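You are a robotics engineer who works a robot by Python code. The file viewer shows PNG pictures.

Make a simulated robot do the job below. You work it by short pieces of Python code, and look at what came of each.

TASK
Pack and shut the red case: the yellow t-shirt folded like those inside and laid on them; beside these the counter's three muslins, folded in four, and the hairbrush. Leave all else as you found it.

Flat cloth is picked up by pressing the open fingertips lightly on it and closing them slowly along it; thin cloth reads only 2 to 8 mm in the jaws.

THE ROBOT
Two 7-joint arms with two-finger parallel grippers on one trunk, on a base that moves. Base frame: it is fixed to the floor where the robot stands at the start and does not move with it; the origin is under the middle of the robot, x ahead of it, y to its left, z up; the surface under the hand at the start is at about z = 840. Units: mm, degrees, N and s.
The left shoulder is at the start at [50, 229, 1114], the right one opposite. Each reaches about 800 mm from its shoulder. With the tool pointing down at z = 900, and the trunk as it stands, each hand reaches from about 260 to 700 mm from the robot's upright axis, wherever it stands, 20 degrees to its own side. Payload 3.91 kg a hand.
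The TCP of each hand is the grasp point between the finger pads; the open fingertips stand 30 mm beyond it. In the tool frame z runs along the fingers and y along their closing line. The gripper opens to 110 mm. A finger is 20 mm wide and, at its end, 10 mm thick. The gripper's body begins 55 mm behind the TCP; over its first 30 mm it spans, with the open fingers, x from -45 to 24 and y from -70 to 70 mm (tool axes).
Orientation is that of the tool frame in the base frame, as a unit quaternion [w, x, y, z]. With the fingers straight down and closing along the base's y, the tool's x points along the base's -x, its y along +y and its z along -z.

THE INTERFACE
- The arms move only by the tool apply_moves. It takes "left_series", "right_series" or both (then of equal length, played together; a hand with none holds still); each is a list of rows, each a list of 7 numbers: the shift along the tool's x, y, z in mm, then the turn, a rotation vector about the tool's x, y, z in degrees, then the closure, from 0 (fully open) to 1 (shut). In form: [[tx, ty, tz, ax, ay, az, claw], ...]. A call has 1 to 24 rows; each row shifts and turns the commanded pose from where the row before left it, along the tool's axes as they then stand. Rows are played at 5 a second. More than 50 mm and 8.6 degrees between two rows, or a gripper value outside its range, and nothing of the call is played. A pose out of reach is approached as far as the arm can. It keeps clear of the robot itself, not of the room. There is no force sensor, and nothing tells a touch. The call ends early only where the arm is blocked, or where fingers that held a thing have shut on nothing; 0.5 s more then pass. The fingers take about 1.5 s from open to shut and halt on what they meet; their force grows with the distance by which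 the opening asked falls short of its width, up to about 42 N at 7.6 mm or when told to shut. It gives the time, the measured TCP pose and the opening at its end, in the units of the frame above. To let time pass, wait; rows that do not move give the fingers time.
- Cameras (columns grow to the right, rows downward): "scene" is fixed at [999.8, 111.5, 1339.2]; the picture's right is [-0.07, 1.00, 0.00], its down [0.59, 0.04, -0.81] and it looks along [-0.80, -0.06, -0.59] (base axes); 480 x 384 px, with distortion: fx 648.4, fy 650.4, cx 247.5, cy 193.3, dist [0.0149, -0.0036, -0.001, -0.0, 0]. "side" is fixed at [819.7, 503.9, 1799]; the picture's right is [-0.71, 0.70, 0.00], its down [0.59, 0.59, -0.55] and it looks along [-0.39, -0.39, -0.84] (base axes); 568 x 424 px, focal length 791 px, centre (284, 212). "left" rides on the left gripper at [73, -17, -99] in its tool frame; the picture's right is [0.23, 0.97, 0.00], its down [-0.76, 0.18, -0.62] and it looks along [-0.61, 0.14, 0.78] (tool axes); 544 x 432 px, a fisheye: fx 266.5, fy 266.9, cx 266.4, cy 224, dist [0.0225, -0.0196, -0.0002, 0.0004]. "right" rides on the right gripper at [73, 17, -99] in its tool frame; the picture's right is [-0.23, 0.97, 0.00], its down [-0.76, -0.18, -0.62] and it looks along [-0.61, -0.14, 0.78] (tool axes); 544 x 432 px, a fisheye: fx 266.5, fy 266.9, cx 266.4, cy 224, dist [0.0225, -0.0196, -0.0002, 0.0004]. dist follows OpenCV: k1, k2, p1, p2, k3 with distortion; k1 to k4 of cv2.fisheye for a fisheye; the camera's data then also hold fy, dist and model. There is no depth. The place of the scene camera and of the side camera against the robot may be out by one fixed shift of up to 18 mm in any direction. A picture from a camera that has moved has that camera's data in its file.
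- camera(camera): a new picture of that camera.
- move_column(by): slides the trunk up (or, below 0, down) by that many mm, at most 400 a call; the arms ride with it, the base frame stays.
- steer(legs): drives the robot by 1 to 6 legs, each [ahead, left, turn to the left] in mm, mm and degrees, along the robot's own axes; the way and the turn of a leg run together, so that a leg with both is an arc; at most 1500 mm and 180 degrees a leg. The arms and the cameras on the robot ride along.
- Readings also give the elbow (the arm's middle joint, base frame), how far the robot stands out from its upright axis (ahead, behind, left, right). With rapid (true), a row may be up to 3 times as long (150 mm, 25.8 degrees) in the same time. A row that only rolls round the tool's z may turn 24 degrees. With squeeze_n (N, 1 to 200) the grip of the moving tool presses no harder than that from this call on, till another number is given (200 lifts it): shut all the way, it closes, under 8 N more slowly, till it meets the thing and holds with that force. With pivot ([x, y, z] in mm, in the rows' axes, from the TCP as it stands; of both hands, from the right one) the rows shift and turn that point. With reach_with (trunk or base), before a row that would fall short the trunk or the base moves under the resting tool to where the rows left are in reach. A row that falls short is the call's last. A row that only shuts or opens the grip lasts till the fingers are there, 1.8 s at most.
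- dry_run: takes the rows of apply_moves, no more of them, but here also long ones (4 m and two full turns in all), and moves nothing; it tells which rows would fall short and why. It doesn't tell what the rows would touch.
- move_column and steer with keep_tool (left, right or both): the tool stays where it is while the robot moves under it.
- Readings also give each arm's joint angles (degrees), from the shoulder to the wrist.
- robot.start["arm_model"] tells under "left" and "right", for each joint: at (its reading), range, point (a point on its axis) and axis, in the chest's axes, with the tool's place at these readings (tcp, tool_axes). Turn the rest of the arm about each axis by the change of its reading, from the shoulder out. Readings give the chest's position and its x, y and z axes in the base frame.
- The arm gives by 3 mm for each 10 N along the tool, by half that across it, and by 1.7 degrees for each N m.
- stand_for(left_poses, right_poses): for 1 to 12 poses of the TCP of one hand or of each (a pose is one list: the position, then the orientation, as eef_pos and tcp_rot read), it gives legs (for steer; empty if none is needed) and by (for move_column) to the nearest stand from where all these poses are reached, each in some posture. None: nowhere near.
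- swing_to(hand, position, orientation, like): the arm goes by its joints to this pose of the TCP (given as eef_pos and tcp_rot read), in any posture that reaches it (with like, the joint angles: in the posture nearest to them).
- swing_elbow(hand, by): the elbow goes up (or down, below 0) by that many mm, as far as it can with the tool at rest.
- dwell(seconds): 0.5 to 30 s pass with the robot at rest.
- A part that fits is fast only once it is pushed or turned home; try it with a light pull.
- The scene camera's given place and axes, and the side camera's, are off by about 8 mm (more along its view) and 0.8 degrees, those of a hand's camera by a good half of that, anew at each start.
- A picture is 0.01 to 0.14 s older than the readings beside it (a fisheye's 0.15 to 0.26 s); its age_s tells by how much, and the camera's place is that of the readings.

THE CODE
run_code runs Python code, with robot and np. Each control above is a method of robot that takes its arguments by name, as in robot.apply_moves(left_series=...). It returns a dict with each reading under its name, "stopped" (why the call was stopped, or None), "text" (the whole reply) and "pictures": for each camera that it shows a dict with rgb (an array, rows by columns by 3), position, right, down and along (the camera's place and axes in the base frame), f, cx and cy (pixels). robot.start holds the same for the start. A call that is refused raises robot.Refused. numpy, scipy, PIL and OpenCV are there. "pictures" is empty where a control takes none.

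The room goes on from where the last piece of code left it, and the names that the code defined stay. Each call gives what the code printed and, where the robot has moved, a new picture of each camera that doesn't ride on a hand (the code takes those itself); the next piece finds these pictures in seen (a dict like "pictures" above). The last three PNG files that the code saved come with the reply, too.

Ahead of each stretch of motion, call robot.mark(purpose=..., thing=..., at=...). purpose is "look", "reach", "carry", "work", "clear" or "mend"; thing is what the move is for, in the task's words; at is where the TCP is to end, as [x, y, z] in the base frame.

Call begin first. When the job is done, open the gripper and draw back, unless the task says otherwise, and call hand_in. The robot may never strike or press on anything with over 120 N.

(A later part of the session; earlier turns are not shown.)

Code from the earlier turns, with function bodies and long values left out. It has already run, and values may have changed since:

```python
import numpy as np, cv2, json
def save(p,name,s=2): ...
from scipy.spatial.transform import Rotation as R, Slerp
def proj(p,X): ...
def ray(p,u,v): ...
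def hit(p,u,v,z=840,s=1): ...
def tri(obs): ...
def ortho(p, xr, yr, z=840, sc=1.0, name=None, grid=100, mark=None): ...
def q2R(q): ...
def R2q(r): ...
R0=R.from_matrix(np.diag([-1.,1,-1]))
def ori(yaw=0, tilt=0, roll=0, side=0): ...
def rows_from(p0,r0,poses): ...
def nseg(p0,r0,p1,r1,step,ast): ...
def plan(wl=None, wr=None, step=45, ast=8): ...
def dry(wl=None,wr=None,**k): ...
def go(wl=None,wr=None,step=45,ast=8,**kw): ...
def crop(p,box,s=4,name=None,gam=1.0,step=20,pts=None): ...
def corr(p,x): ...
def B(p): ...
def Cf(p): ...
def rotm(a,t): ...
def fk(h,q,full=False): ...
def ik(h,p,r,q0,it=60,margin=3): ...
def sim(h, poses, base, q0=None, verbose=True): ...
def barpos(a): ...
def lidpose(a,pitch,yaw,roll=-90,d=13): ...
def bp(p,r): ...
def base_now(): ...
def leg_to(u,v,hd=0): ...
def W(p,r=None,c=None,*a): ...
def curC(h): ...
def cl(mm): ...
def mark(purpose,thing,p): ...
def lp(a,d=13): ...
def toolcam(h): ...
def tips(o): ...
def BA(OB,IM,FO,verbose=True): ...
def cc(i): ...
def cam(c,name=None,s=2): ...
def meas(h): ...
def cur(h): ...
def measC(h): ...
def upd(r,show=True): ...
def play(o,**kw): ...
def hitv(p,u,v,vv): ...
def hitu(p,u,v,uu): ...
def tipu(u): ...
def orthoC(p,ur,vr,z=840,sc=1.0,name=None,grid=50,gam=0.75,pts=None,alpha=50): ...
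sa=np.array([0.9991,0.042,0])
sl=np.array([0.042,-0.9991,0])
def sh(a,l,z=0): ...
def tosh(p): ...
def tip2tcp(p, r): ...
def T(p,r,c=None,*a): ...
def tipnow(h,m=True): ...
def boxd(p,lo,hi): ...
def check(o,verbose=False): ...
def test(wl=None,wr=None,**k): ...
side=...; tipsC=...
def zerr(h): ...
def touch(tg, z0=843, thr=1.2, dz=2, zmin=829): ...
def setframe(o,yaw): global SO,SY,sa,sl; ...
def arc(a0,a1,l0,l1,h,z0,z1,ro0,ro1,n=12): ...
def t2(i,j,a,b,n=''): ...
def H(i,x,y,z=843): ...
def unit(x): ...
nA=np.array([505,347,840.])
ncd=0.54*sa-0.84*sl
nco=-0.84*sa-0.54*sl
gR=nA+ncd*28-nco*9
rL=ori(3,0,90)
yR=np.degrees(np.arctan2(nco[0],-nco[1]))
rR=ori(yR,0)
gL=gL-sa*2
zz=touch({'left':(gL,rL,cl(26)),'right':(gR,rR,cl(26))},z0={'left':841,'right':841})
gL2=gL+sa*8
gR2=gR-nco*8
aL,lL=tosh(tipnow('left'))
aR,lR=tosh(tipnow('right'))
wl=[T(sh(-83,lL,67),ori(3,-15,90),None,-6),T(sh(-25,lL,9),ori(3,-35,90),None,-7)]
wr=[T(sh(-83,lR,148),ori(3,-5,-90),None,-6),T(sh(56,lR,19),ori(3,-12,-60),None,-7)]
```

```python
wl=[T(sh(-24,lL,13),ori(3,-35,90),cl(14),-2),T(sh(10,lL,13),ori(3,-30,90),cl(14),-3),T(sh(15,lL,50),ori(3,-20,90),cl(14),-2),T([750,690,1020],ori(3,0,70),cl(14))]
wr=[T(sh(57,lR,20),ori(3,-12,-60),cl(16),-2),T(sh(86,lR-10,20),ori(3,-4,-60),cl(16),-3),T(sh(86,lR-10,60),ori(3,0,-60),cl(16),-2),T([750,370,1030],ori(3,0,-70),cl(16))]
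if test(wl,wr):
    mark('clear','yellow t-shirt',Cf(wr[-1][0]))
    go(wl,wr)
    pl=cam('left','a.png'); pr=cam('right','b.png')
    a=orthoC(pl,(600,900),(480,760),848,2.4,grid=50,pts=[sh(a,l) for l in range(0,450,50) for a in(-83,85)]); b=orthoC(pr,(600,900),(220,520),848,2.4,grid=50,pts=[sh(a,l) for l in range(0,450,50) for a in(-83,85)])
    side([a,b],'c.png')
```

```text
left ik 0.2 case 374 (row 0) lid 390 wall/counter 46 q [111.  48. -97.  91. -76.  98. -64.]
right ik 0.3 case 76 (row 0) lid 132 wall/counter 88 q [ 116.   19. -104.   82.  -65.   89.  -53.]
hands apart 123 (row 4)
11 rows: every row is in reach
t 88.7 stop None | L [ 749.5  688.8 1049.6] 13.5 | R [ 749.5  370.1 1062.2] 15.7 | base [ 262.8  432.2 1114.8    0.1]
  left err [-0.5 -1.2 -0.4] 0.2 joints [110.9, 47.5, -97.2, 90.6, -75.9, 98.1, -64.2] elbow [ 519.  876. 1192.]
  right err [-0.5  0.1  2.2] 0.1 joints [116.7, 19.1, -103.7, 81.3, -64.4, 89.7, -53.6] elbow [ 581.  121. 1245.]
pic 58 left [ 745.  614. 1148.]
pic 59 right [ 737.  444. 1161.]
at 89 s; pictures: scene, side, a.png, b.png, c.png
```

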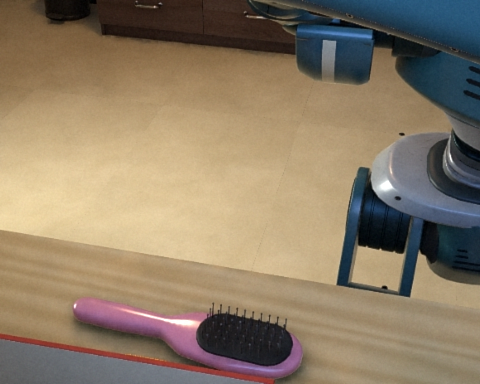

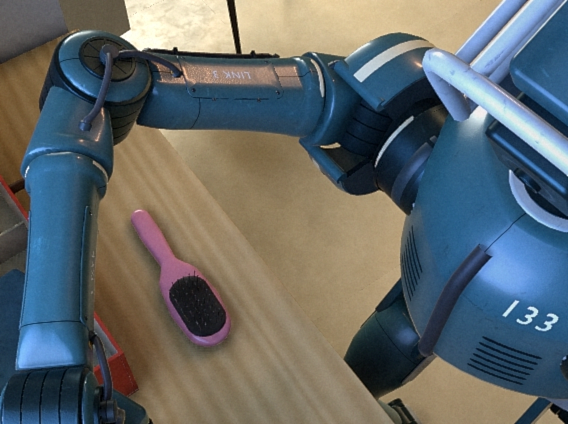

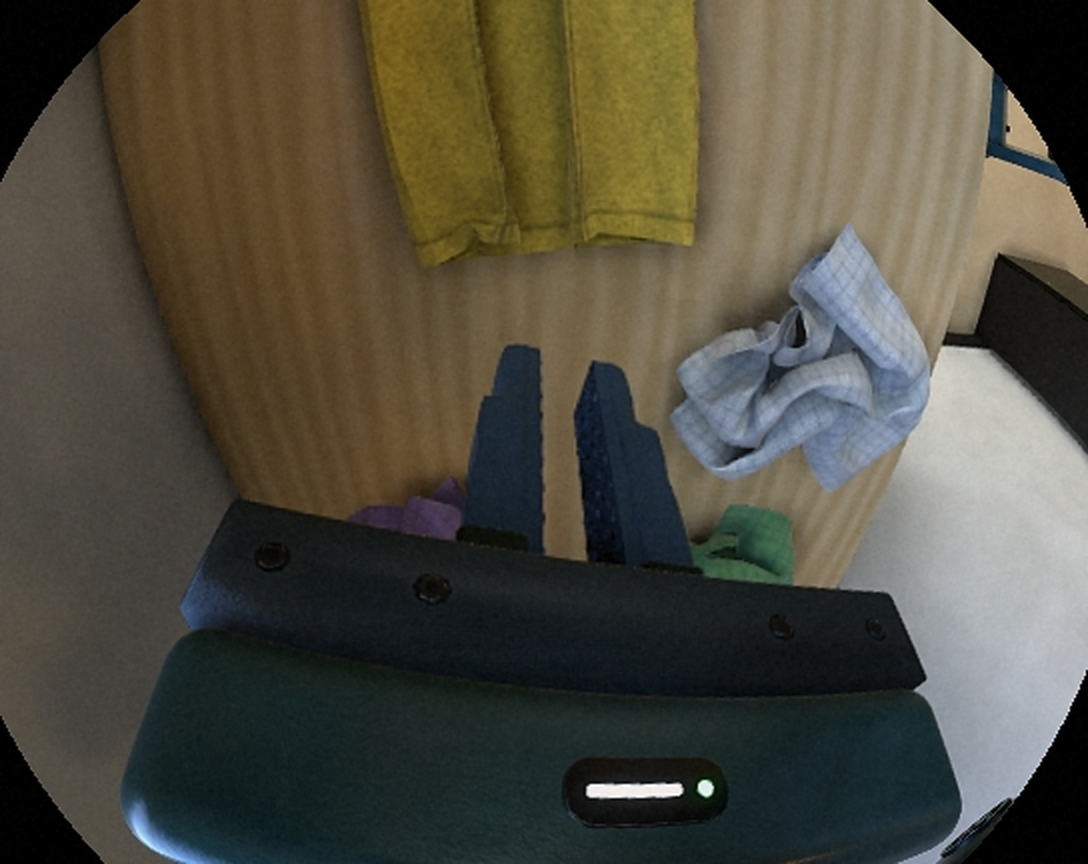

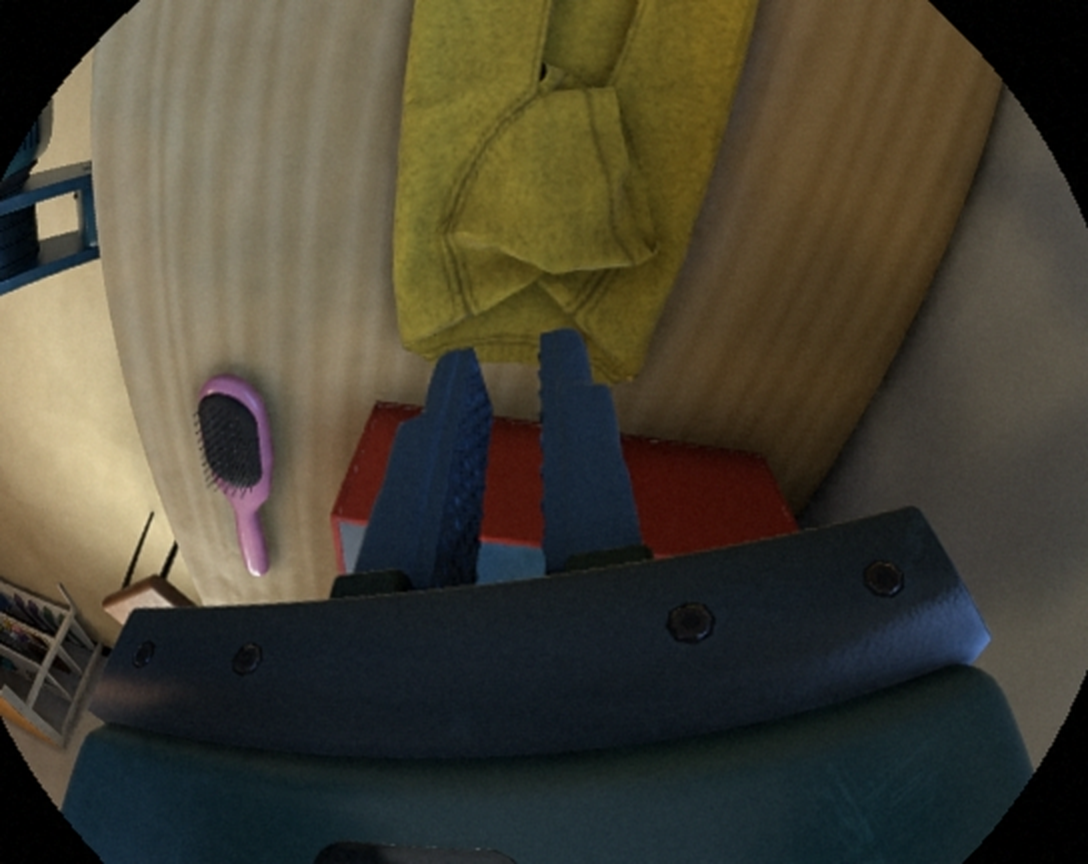

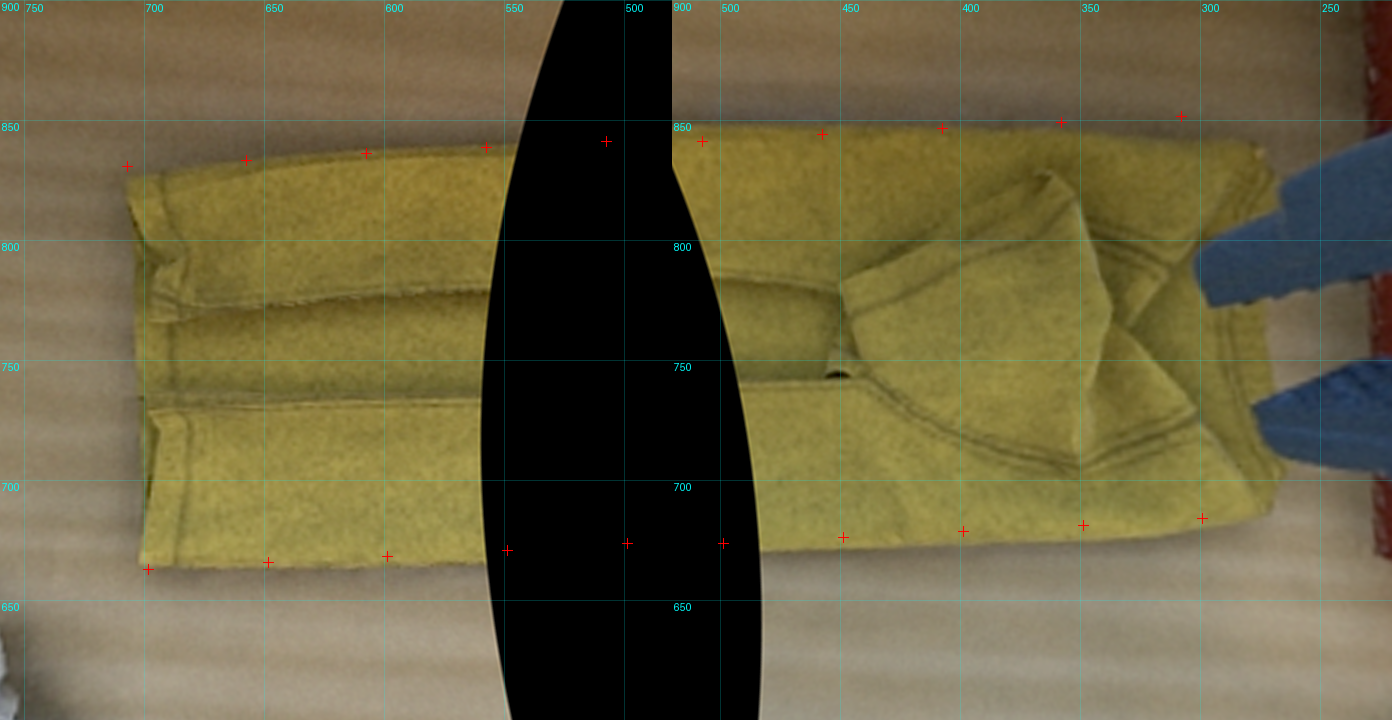

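```python
pL0=np.array([751,676,840.]); pR0=np.array([763,297,840.])
def rot2(v,deg): return R.from_euler('z',deg,degrees=True).apply(v)
def lean(r,dirdeg,t):
    # tips the fingers by t degrees toward the plan direction dirdeg
    ax=rot2([0,-1,0],dirdeg); return R.from_rotvec(np.radians(t)*ax)*r
c0=(pL0+pR0)/2; hv=(pL0-pR0)/2; a0=np.degrees(np.arctan2(hv[1],hv[0])); print(a0)
c1=np.array([680,440,840.])
def turnpath(zl,zr,n=16):
    wl=[];wr=[]
    for i in range(1,n+1):
        f=i/n; an=-a0*f; c=c0+(c1-c0)*np.array([f,f*f,0]); h=rot2(hv,an)*(1+0.008*min(1,3*f))
        p=c+h; wl.append(T([p[0],p[1],zl],lean(ori(90+an),-20,14*f),None,-1))
        p=c-h; wr.append(T([p[0],p[1],zr],lean(ori(-87+an),-90,4*(1-f)),None,-1))
    return wl,wr
rL=ori(90); rR=lean(ori(-87),-90,4)
wl=[T(pL0+[0,0,25],rL,1.0)]; wr=[T(pR0+[0,25,130],rR,1.0),]
wl=[T(pL0+[0,0,100],rL,1.0),T(pL0+[0,0,10],rL,1.0)]; wr=[T(pR0+[0,15,100],rR,1.0),T(pR0+[0,0,10],rR,1.0)]
a_,b_=turnpath(839,841)
if test(wl+a_,wr+b_):
    mark('reach','yellow t-shirt',tip2tcp(pR0,rR))
    go(wl,wr)
    zz=touch({'left':(pL0,rL,1.0),'right':(pR0,rR,1.0)},z0={'left':841,'right':841},thr=1.4,dz=1.5)
    pl=cam('left','a.png'); pr=cam('right','b.png')
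```

```text
91.81350853916592
left ik 0.0 case 148 (row 21) lid 163 wall/counter 73 q [  90.    7. -102.   59.  -92.   68. -128.]
right ik 0.0 case 16 (row 9) lid 130 wall/counter 84 q [ 106.    4. -112.  129.  -90.   63.  121.]
hands apart 145 (row 0)
22 rows: every row is in reach
t 90.5 stop None | L [750.4 674.4 878.6] 0.0 | R [761.4 299.4 881.9] 0.0 | base [ 262.8  432.2 1114.7    0.1]
  left err [-0.6 -1.6 -1.4] 0.2 joints [95.1, 46.8, -105.3, 94.5, -87.3, 78.3, -43.4] elbow [ 535.  875. 1129.]
  right err [-1.6  0.3  1.2] 0.1 joints [103.7, 25.6, -117.8, 88.4, -78.4, 72.6, -34.8] elbow [ 593.   86. 1174.]
left cmd 841 give 1.5 tip [750.2 674.5 841.1] | right cmd 841 give 1.9 tip [762.4 297.7 844.2] | 
pic 60 left [768. 601. 970.]
pic 61 right [776. 381. 968.]
at 91 s; pictures: scene, side, a.png, b.png
```

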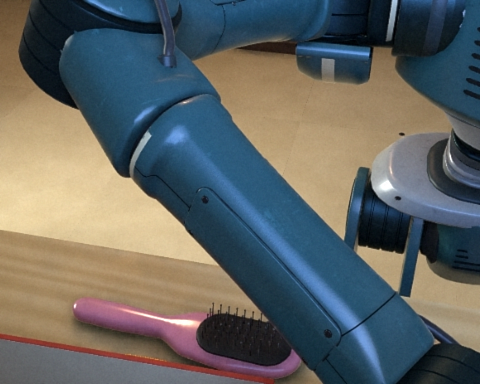

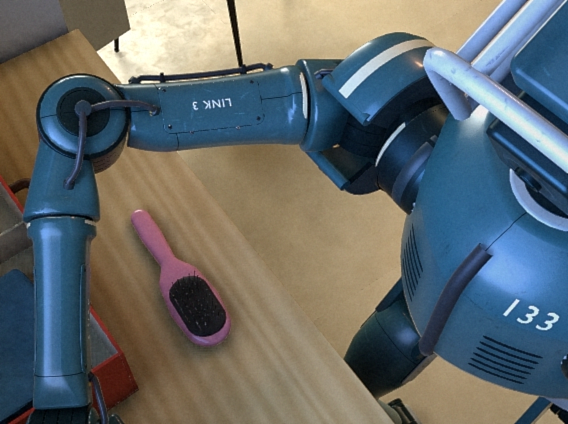

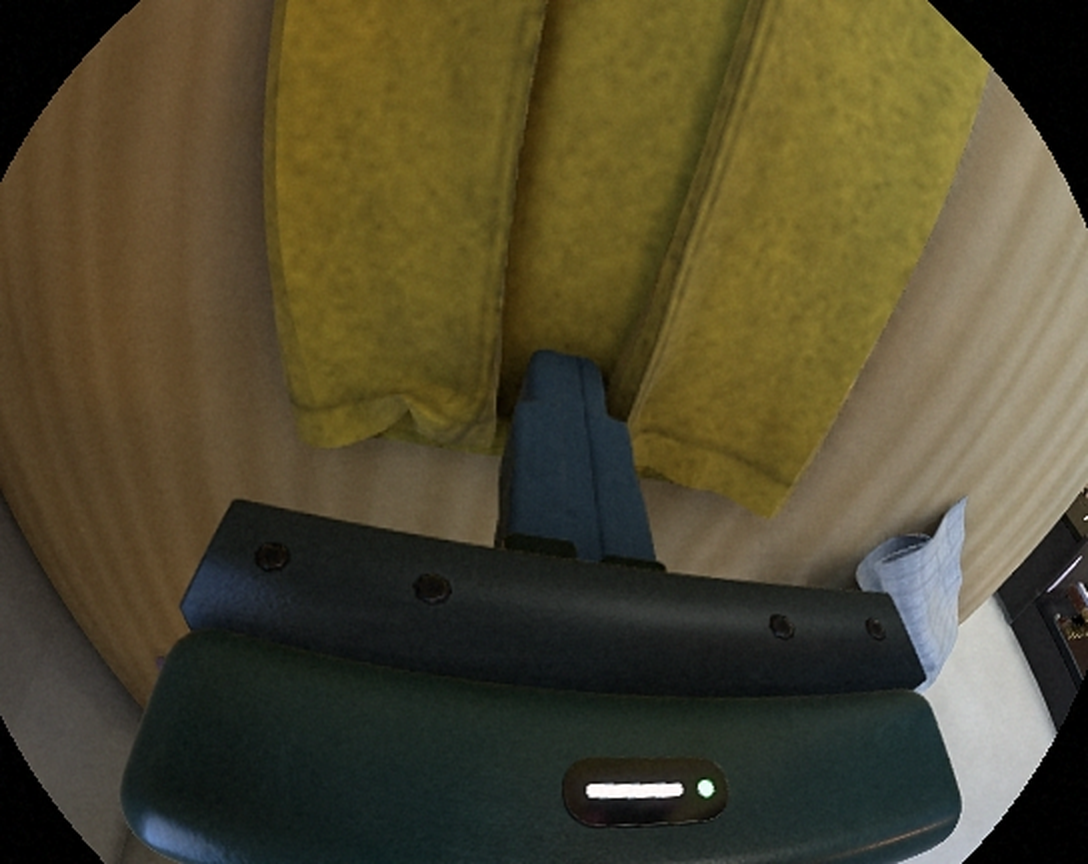

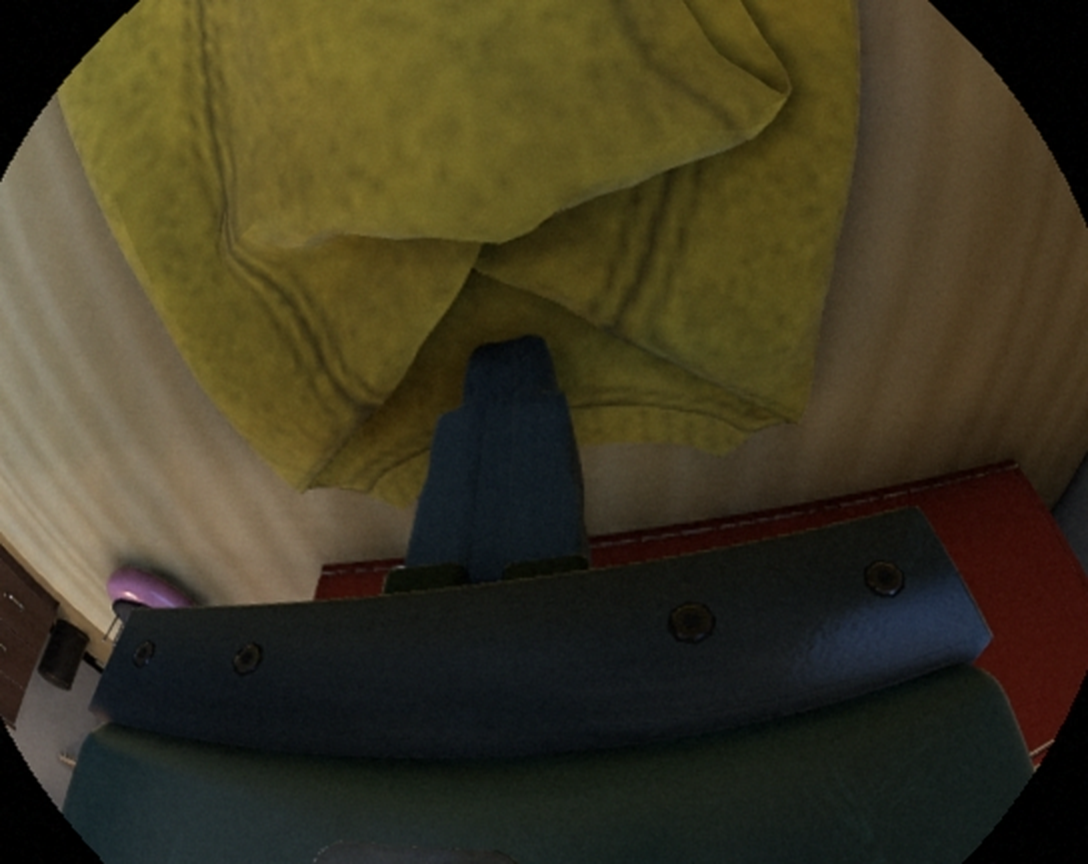

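```python
def turnpath(zl,zr,n=16):
    wl=[];wr=[]
    for i in range(1,n+1):
        f=i/n; an=-a0*f; c=c0+(c1-c0)*np.array([f,f*f,0])+np.array([0,18*np.sin(np.pi*f),0]); h=rot2(hv,an)*(1+0.008*min(1,3*f))
        p=c+h; wl.append(T([p[0],p[1],zl],lean(ori(90+an),-20,14*f),None,-1))
        p=c-h; wr.append(T([p[0],p[1],zr],lean(ori(-87+an),-90,4*(1-f)),None,-1))
    return wl,wr
a_,b_=turnpath(840.3,840.6)
mark('work','yellow t-shirt',Cf(b_[-1][0]))
go(a_[:5],b_[:5])
pl=cam('left','a.png'); pr=cam('right','b.png')
```

```text
t 92.6 stop None | L [816.8 666.7 871.1] 0.0 | R [644.9 328.7 874.3] 0.0 | base [ 262.8  432.2 1114.9    0.1]
  left err [-0.3 -1.4  0. ] 0.3 joints [92.7, 38.8, -104.5, 78.7, -86.6, 73.9, -79.6] elbow [ 563.  841. 1122.]
  right err [-1.7  0.7  3.1] 0.5 joints [108.9, 27.7, -121.3, 114.8, -83.7, 65.9, 17.3] elbow [ 582.   75. 1197.]
pic 62 left [790. 597. 970.]
pic 63 right [692. 392. 970.]
at 93 s; pictures: scene, side, a.png, b.png
```

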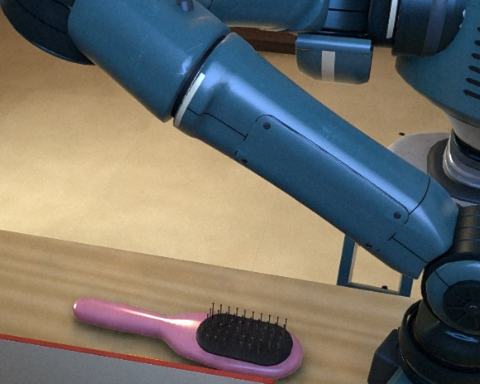

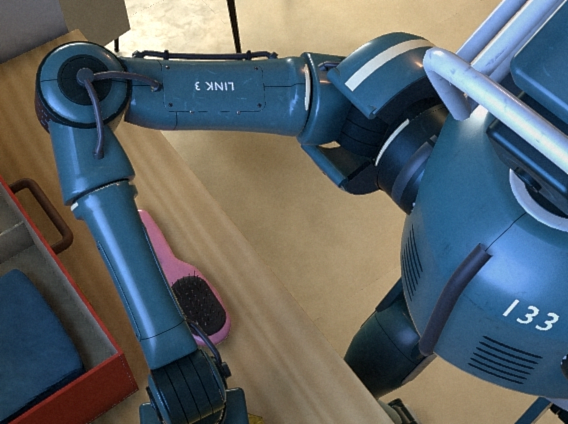

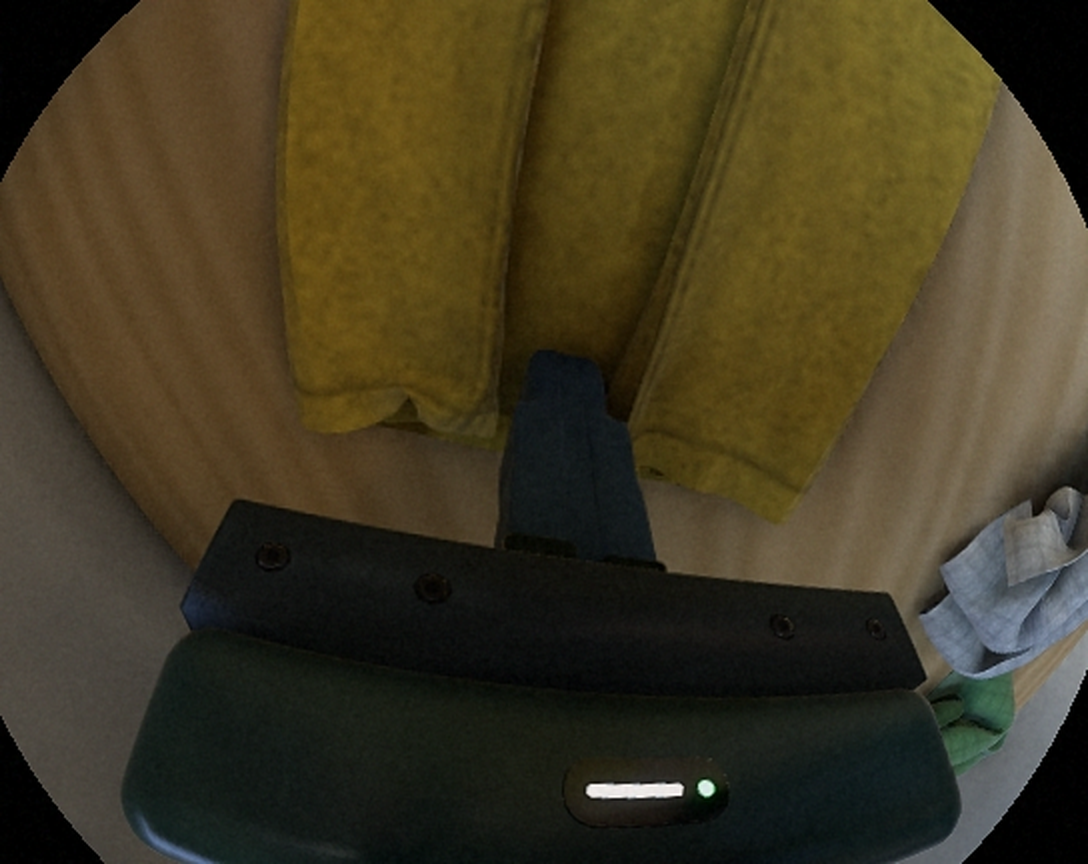

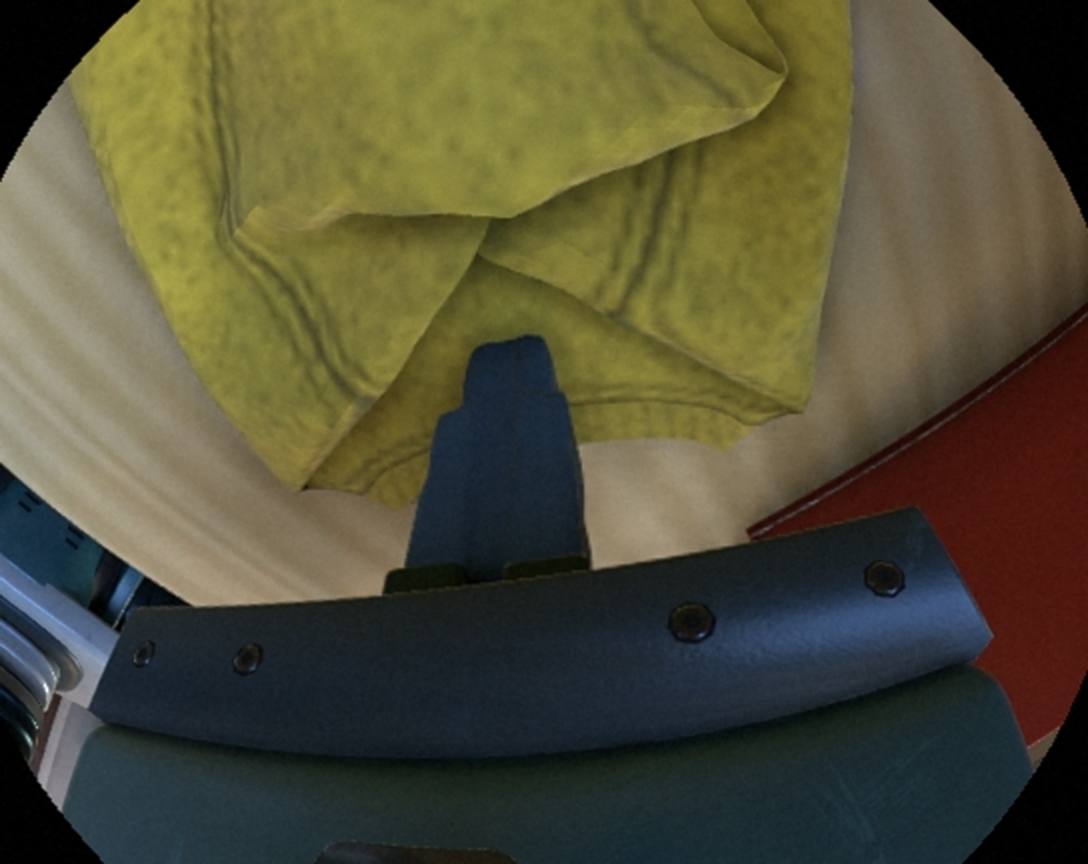

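```python
go(a_[5:],b_[5:])
pl=cam('left','a.png'); pr=cam('right','b.png')
a=orthoC(pl,(700,960),(320,560),846,2.4,grid=20); b=orthoC(pr,(420,680),(320,560),846,2.4,grid=20)
side([a,b],'c.png')
```

```text
t 95.5 stop None | L [863.9 440.5 872.2] 0.0 | R [488.4 441.5 873.7] 0.0 | base [ 262.8  432.2 1114.3    0.1]
  left err [-0.4 -2.  -0.3] 0.0 joints [89.3, 5.9, -101.3, 57.8, -92.3, 68.2, -128.4] elbow [ 620.  674. 1107.]
  right err [-0.5  1.5  3.1] 0.3 joints [108.8, 2.9, -113.2, 128.3, -87.8, 61.4, 120.3] elbow [ 608.  207. 1207.]
pic 64 left [770. 433. 952.]
pic 65 right [562. 426. 973.]
at 95 s; pictures: scene, side, a.png, b.png, c.png
```

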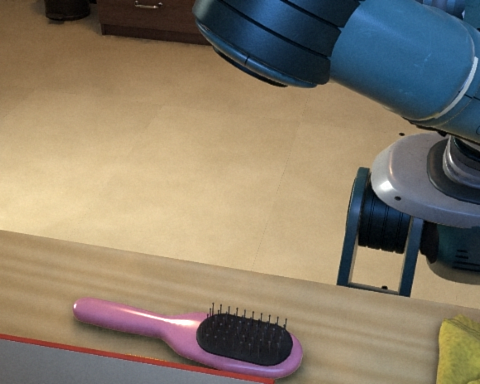

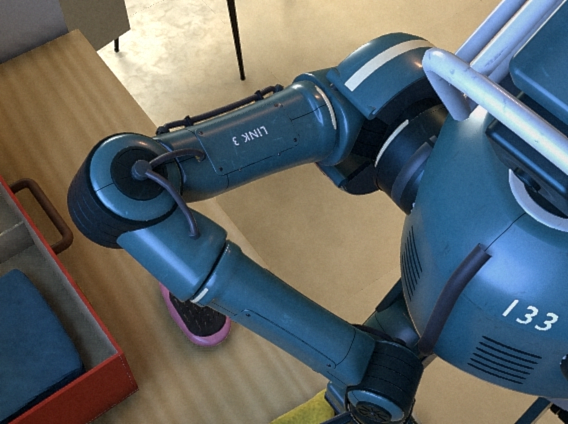

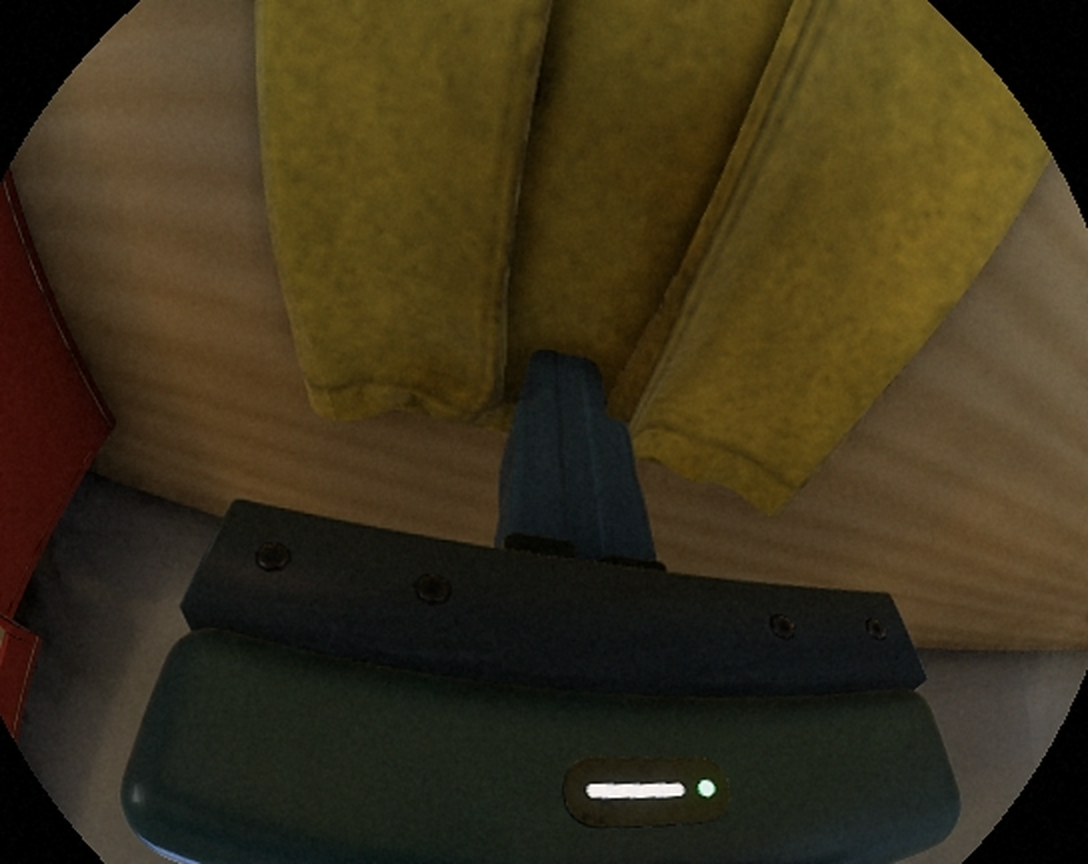

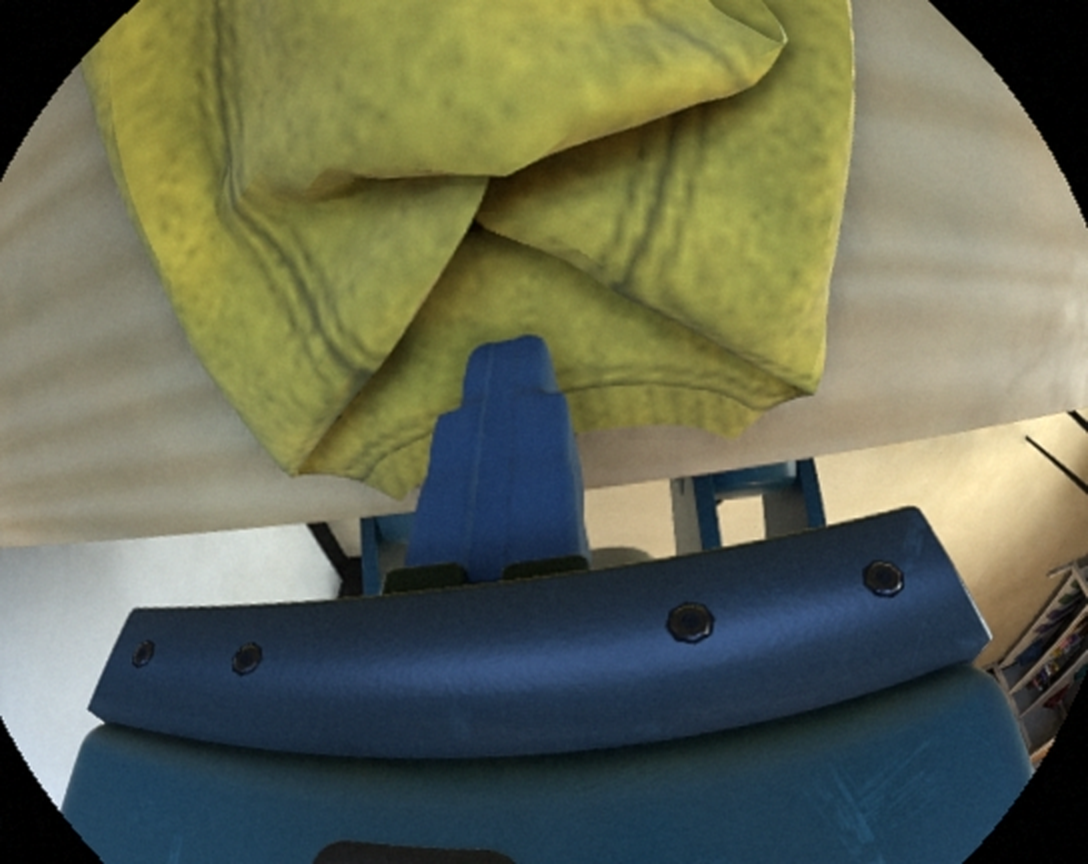

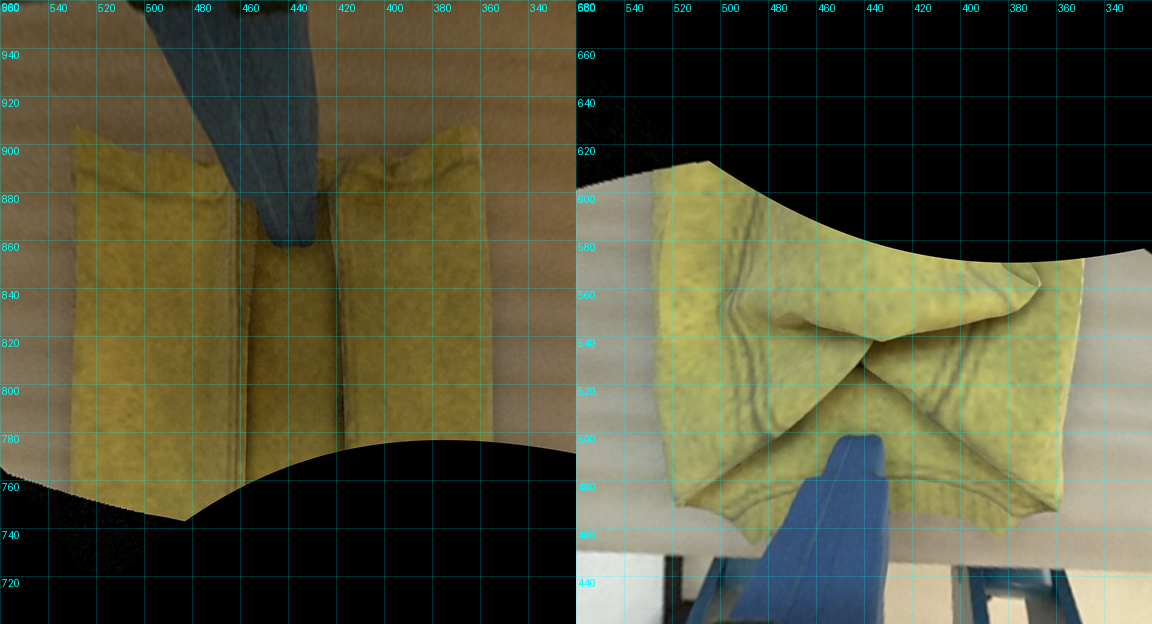

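```python
def oL(tilt=0,ln=20,yaw=0): return ori(yaw,tilt,90,0) if ln==0 else R.from_euler('z',yaw,degrees=True)*ori(0,tilt,0)*R0.inv()*ori(0,0,90,-ln)
def oR(tilt=0,ln=20,yaw=0): return ori(yaw,tilt,-90,0) if ln==0 else R.from_euler('z',yaw,degrees=True)*ori(0,tilt,0)*R0.inv()*ori(0,0,-90,ln)
print(oL(0,20).apply([0,0,1]),oR(0,20).apply([0,0,1]),oL(20,20).apply([0,1,0]))
gL=np.array([888,503,840.]); gR=np.array([888,385,840.])
rL=oL(-5); rR=oR(-5)
pl_,rl_=curC('left'); pr_,rr_=curC('right')
wl=[W(pl_+[0,0,35],rl_,None,20),T([860,520,920],oL(5,12,-40),cl(28)),T(gL+[0,0,22],rL,cl(28))]
wr=[W(pr_+[0,0,50],rr_,None,25),T([700,370,940],oR(0,10,-40),cl(28)),T(gR+[0,0,22],rR,cl(28))]
test(wl+[T(gL,rL,None)],wr+[T(gR,rR,None)])
```

```text
[-0.         -0.34202014 -0.93969262] [-0.          0.34202014 -0.93969262] [-0.93969262  0.         -0.34202014]
left ik 0.3 case 148 (row 0) lid 163 wall/counter 62 q [ 85.   5. -93.  27. -69.  81. -70.]
right ik 0.3 case 62 (row 15) lid 50 wall/counter 62 q [ 85.   1. -96.  23. -66.  80. -70.]
hands apart 31 (row 15)
16 rows: every row is in reach
at 95 s; pictures: scene, side
```

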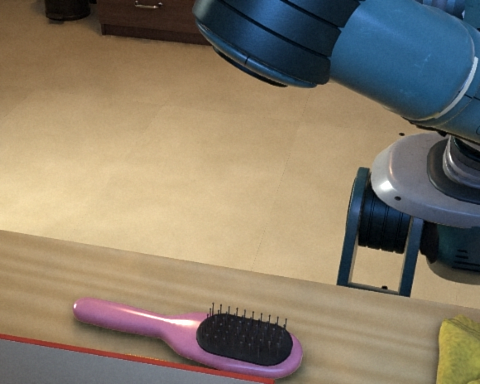

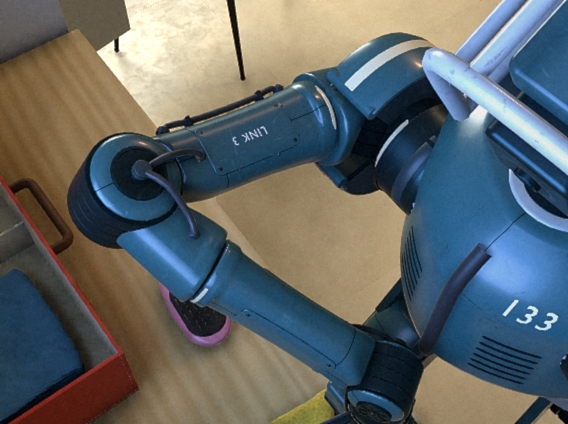

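```python
mark('reach','yellow t-shirt',tip2tcp(gR,rR))
go(wl,wr)
pl=cam('left','a.png'); pr=cam('right','b.png')
a=orthoC(pl,(820,960),(430,570),845,5,grid=20,pts=tipsC('left')); b=orthoC(pr,(820,960),(320,460),847,5,grid=20,pts=tipsC('right'))
side([a,b],'c.png')
```

```text
t 99.2 stop None | L [889.9 511.4 893.6] 28.3 | R [889.  375.5 895.9] 28.3 | base [ 262.8  432.1 1115.1    0.1]
  left err [-0.6 -1.9 -0.8] 0.3 joints [86.1, 4.9, -91.4, 26.8, -69.8, 83.1, -69.2] elbow [ 620.  669. 1094.]
  right err [-1.5  0.8  1.5] 0.4 joints [86.9, 2.1, -94.0, 24.7, -66.8, 82.5, -68.3] elbow [ 621.  212. 1097.]
pic 66 left [ 918.  476. 1009.]
pic 67 right [ 917.  410. 1012.]
at 99 s; pictures: scene, side, a.png, b.png, c.png
```

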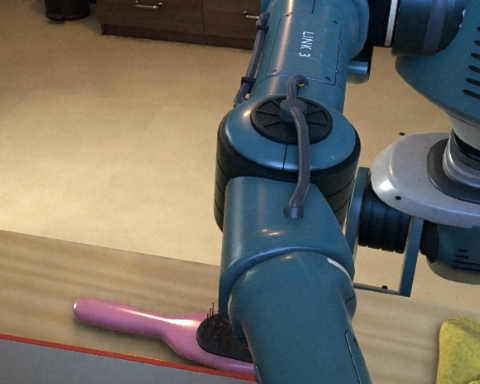

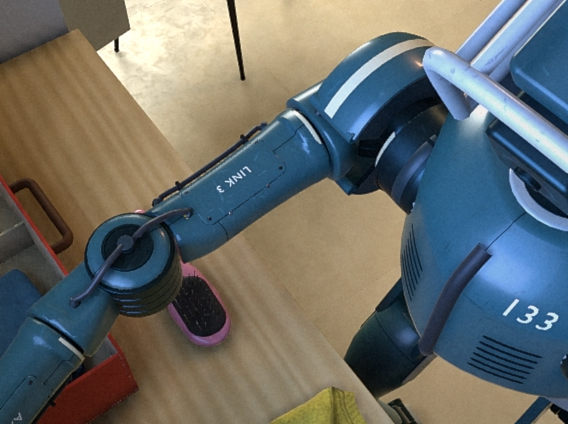

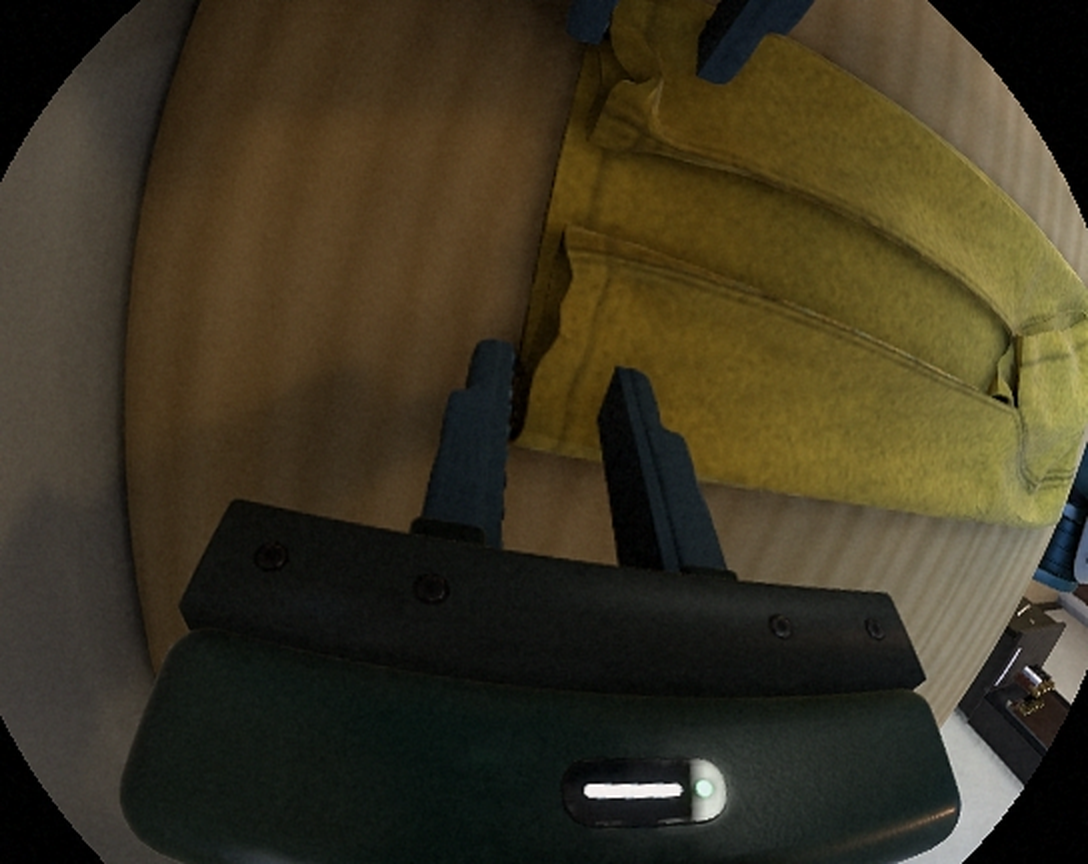

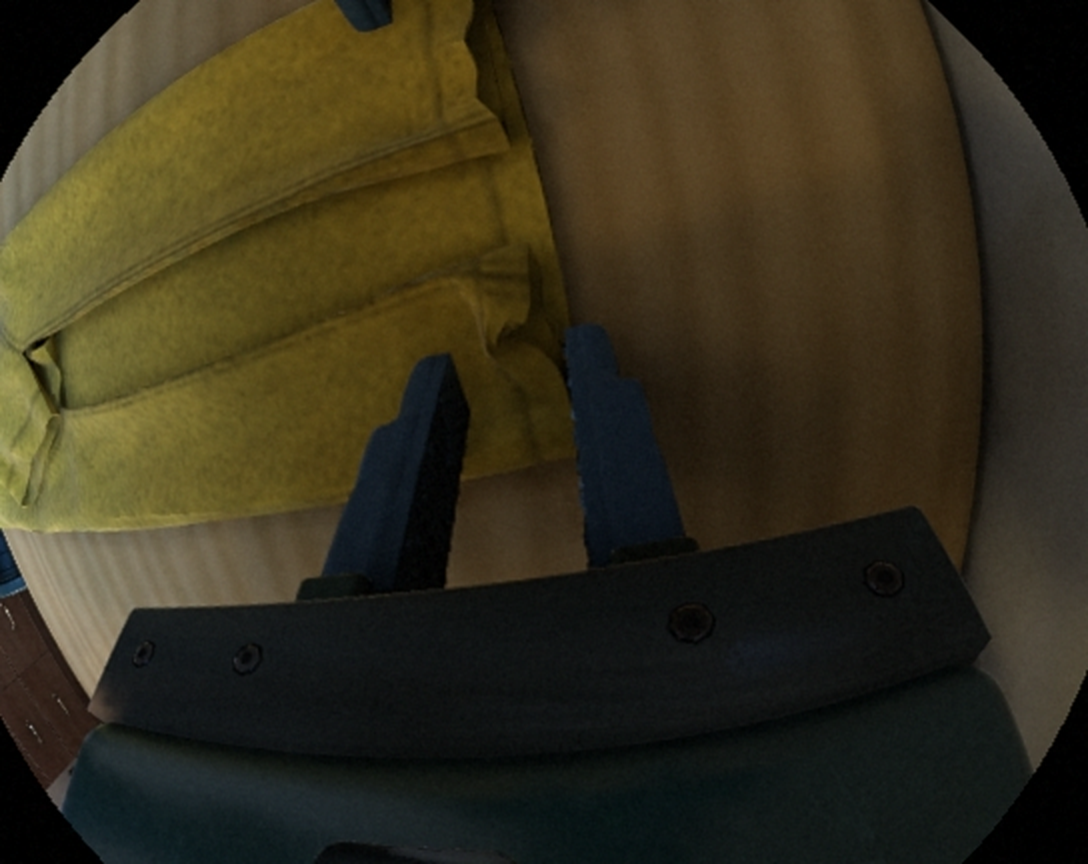

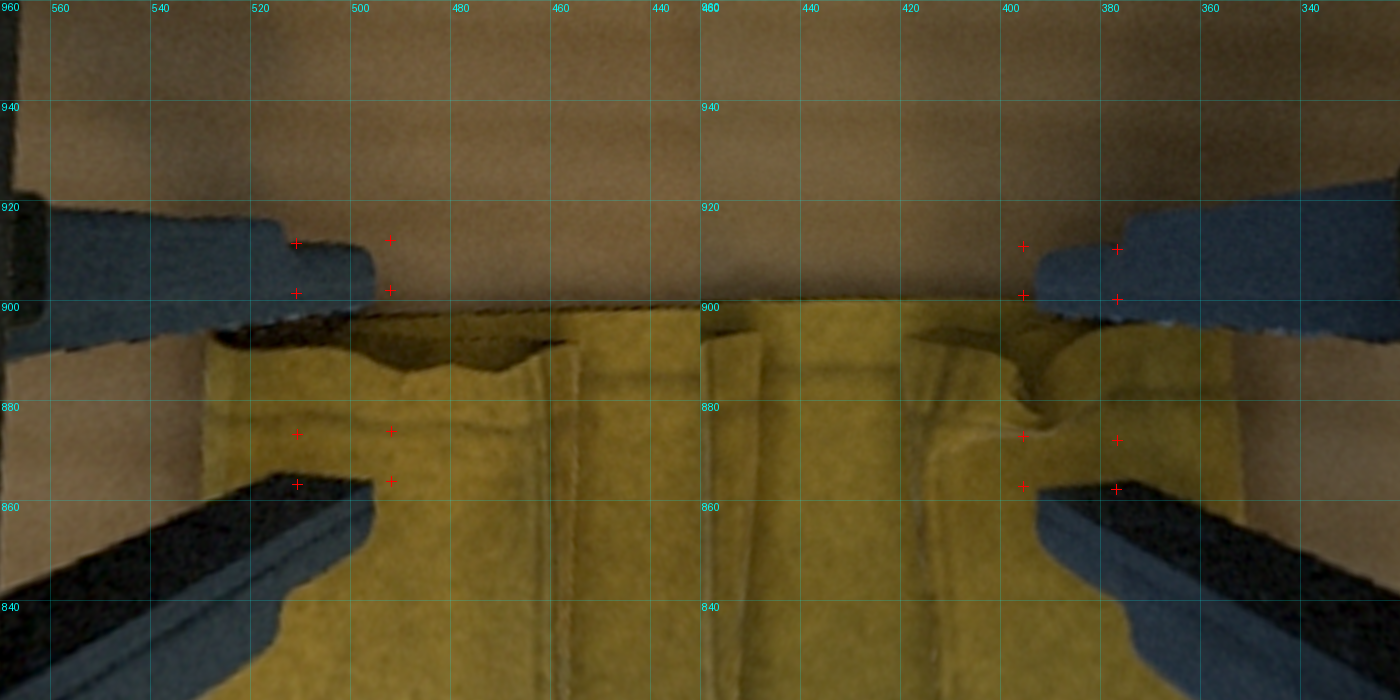

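```python
gL=np.array([887,504,840.]); gR=np.array([891.5,382,840.])
zz=touch({'left':(gL,rL,cl(28)),'right':(gR,rR,cl(28))},z0={'left':841,'right':842},thr=1.8,dz=1.5)
go([T([gL[0]-8,gL[1],zz['left']+0.5],rL,1.0,-6),W(None,None,None,-1)],[T([gR[0]-8,gR[1],zz['right']+0.5],rR,1.0,-6),W(None,None,None,-1)])
pl=cam('left','a.png'); pr=cam('right','b.png')
```

```text
left cmd 841 give 0.5 tip [886.6 502.9 840.8] | right cmd 842 give 1.2 tip [890.5 382.2 844.7] | 
left cmd 839.5 give 1.0 tip [886.6 503.1 839.8] | right cmd 840.5 give 1.7 tip [890.2 382.4 843.7] | 
left cmd 838.0 give 2.0 tip [886.5 503.  839.3] | right cmd 839.0 give 2.8 tip [890.  382.4 843.3] | 
t 102.5 stop None | L [881.  512.6 872.3] 3.6 | R [885.9 372.8 876.9] 4.2 | base [ 262.8  432.2 1115.1    0.1]
  left err [-0.4 -1.7  1.4] 0.3 joints [84.2, 8.1, -91.8, 33.3, -70.6, 79.8, -66.9] elbow [ 617.  686. 1083.]
  right err [-0.   1.1  5. ] 0.1 joints [85.1, 3.4, -94.4, 27.0, -67.4, 80.3, -68.1] elbow [ 622.  205. 1087.]
pic 68 left [909. 478. 988.]
pic 69 right [913. 408. 993.]
at 103 s; pictures: scene, side, a.png, b.png
```

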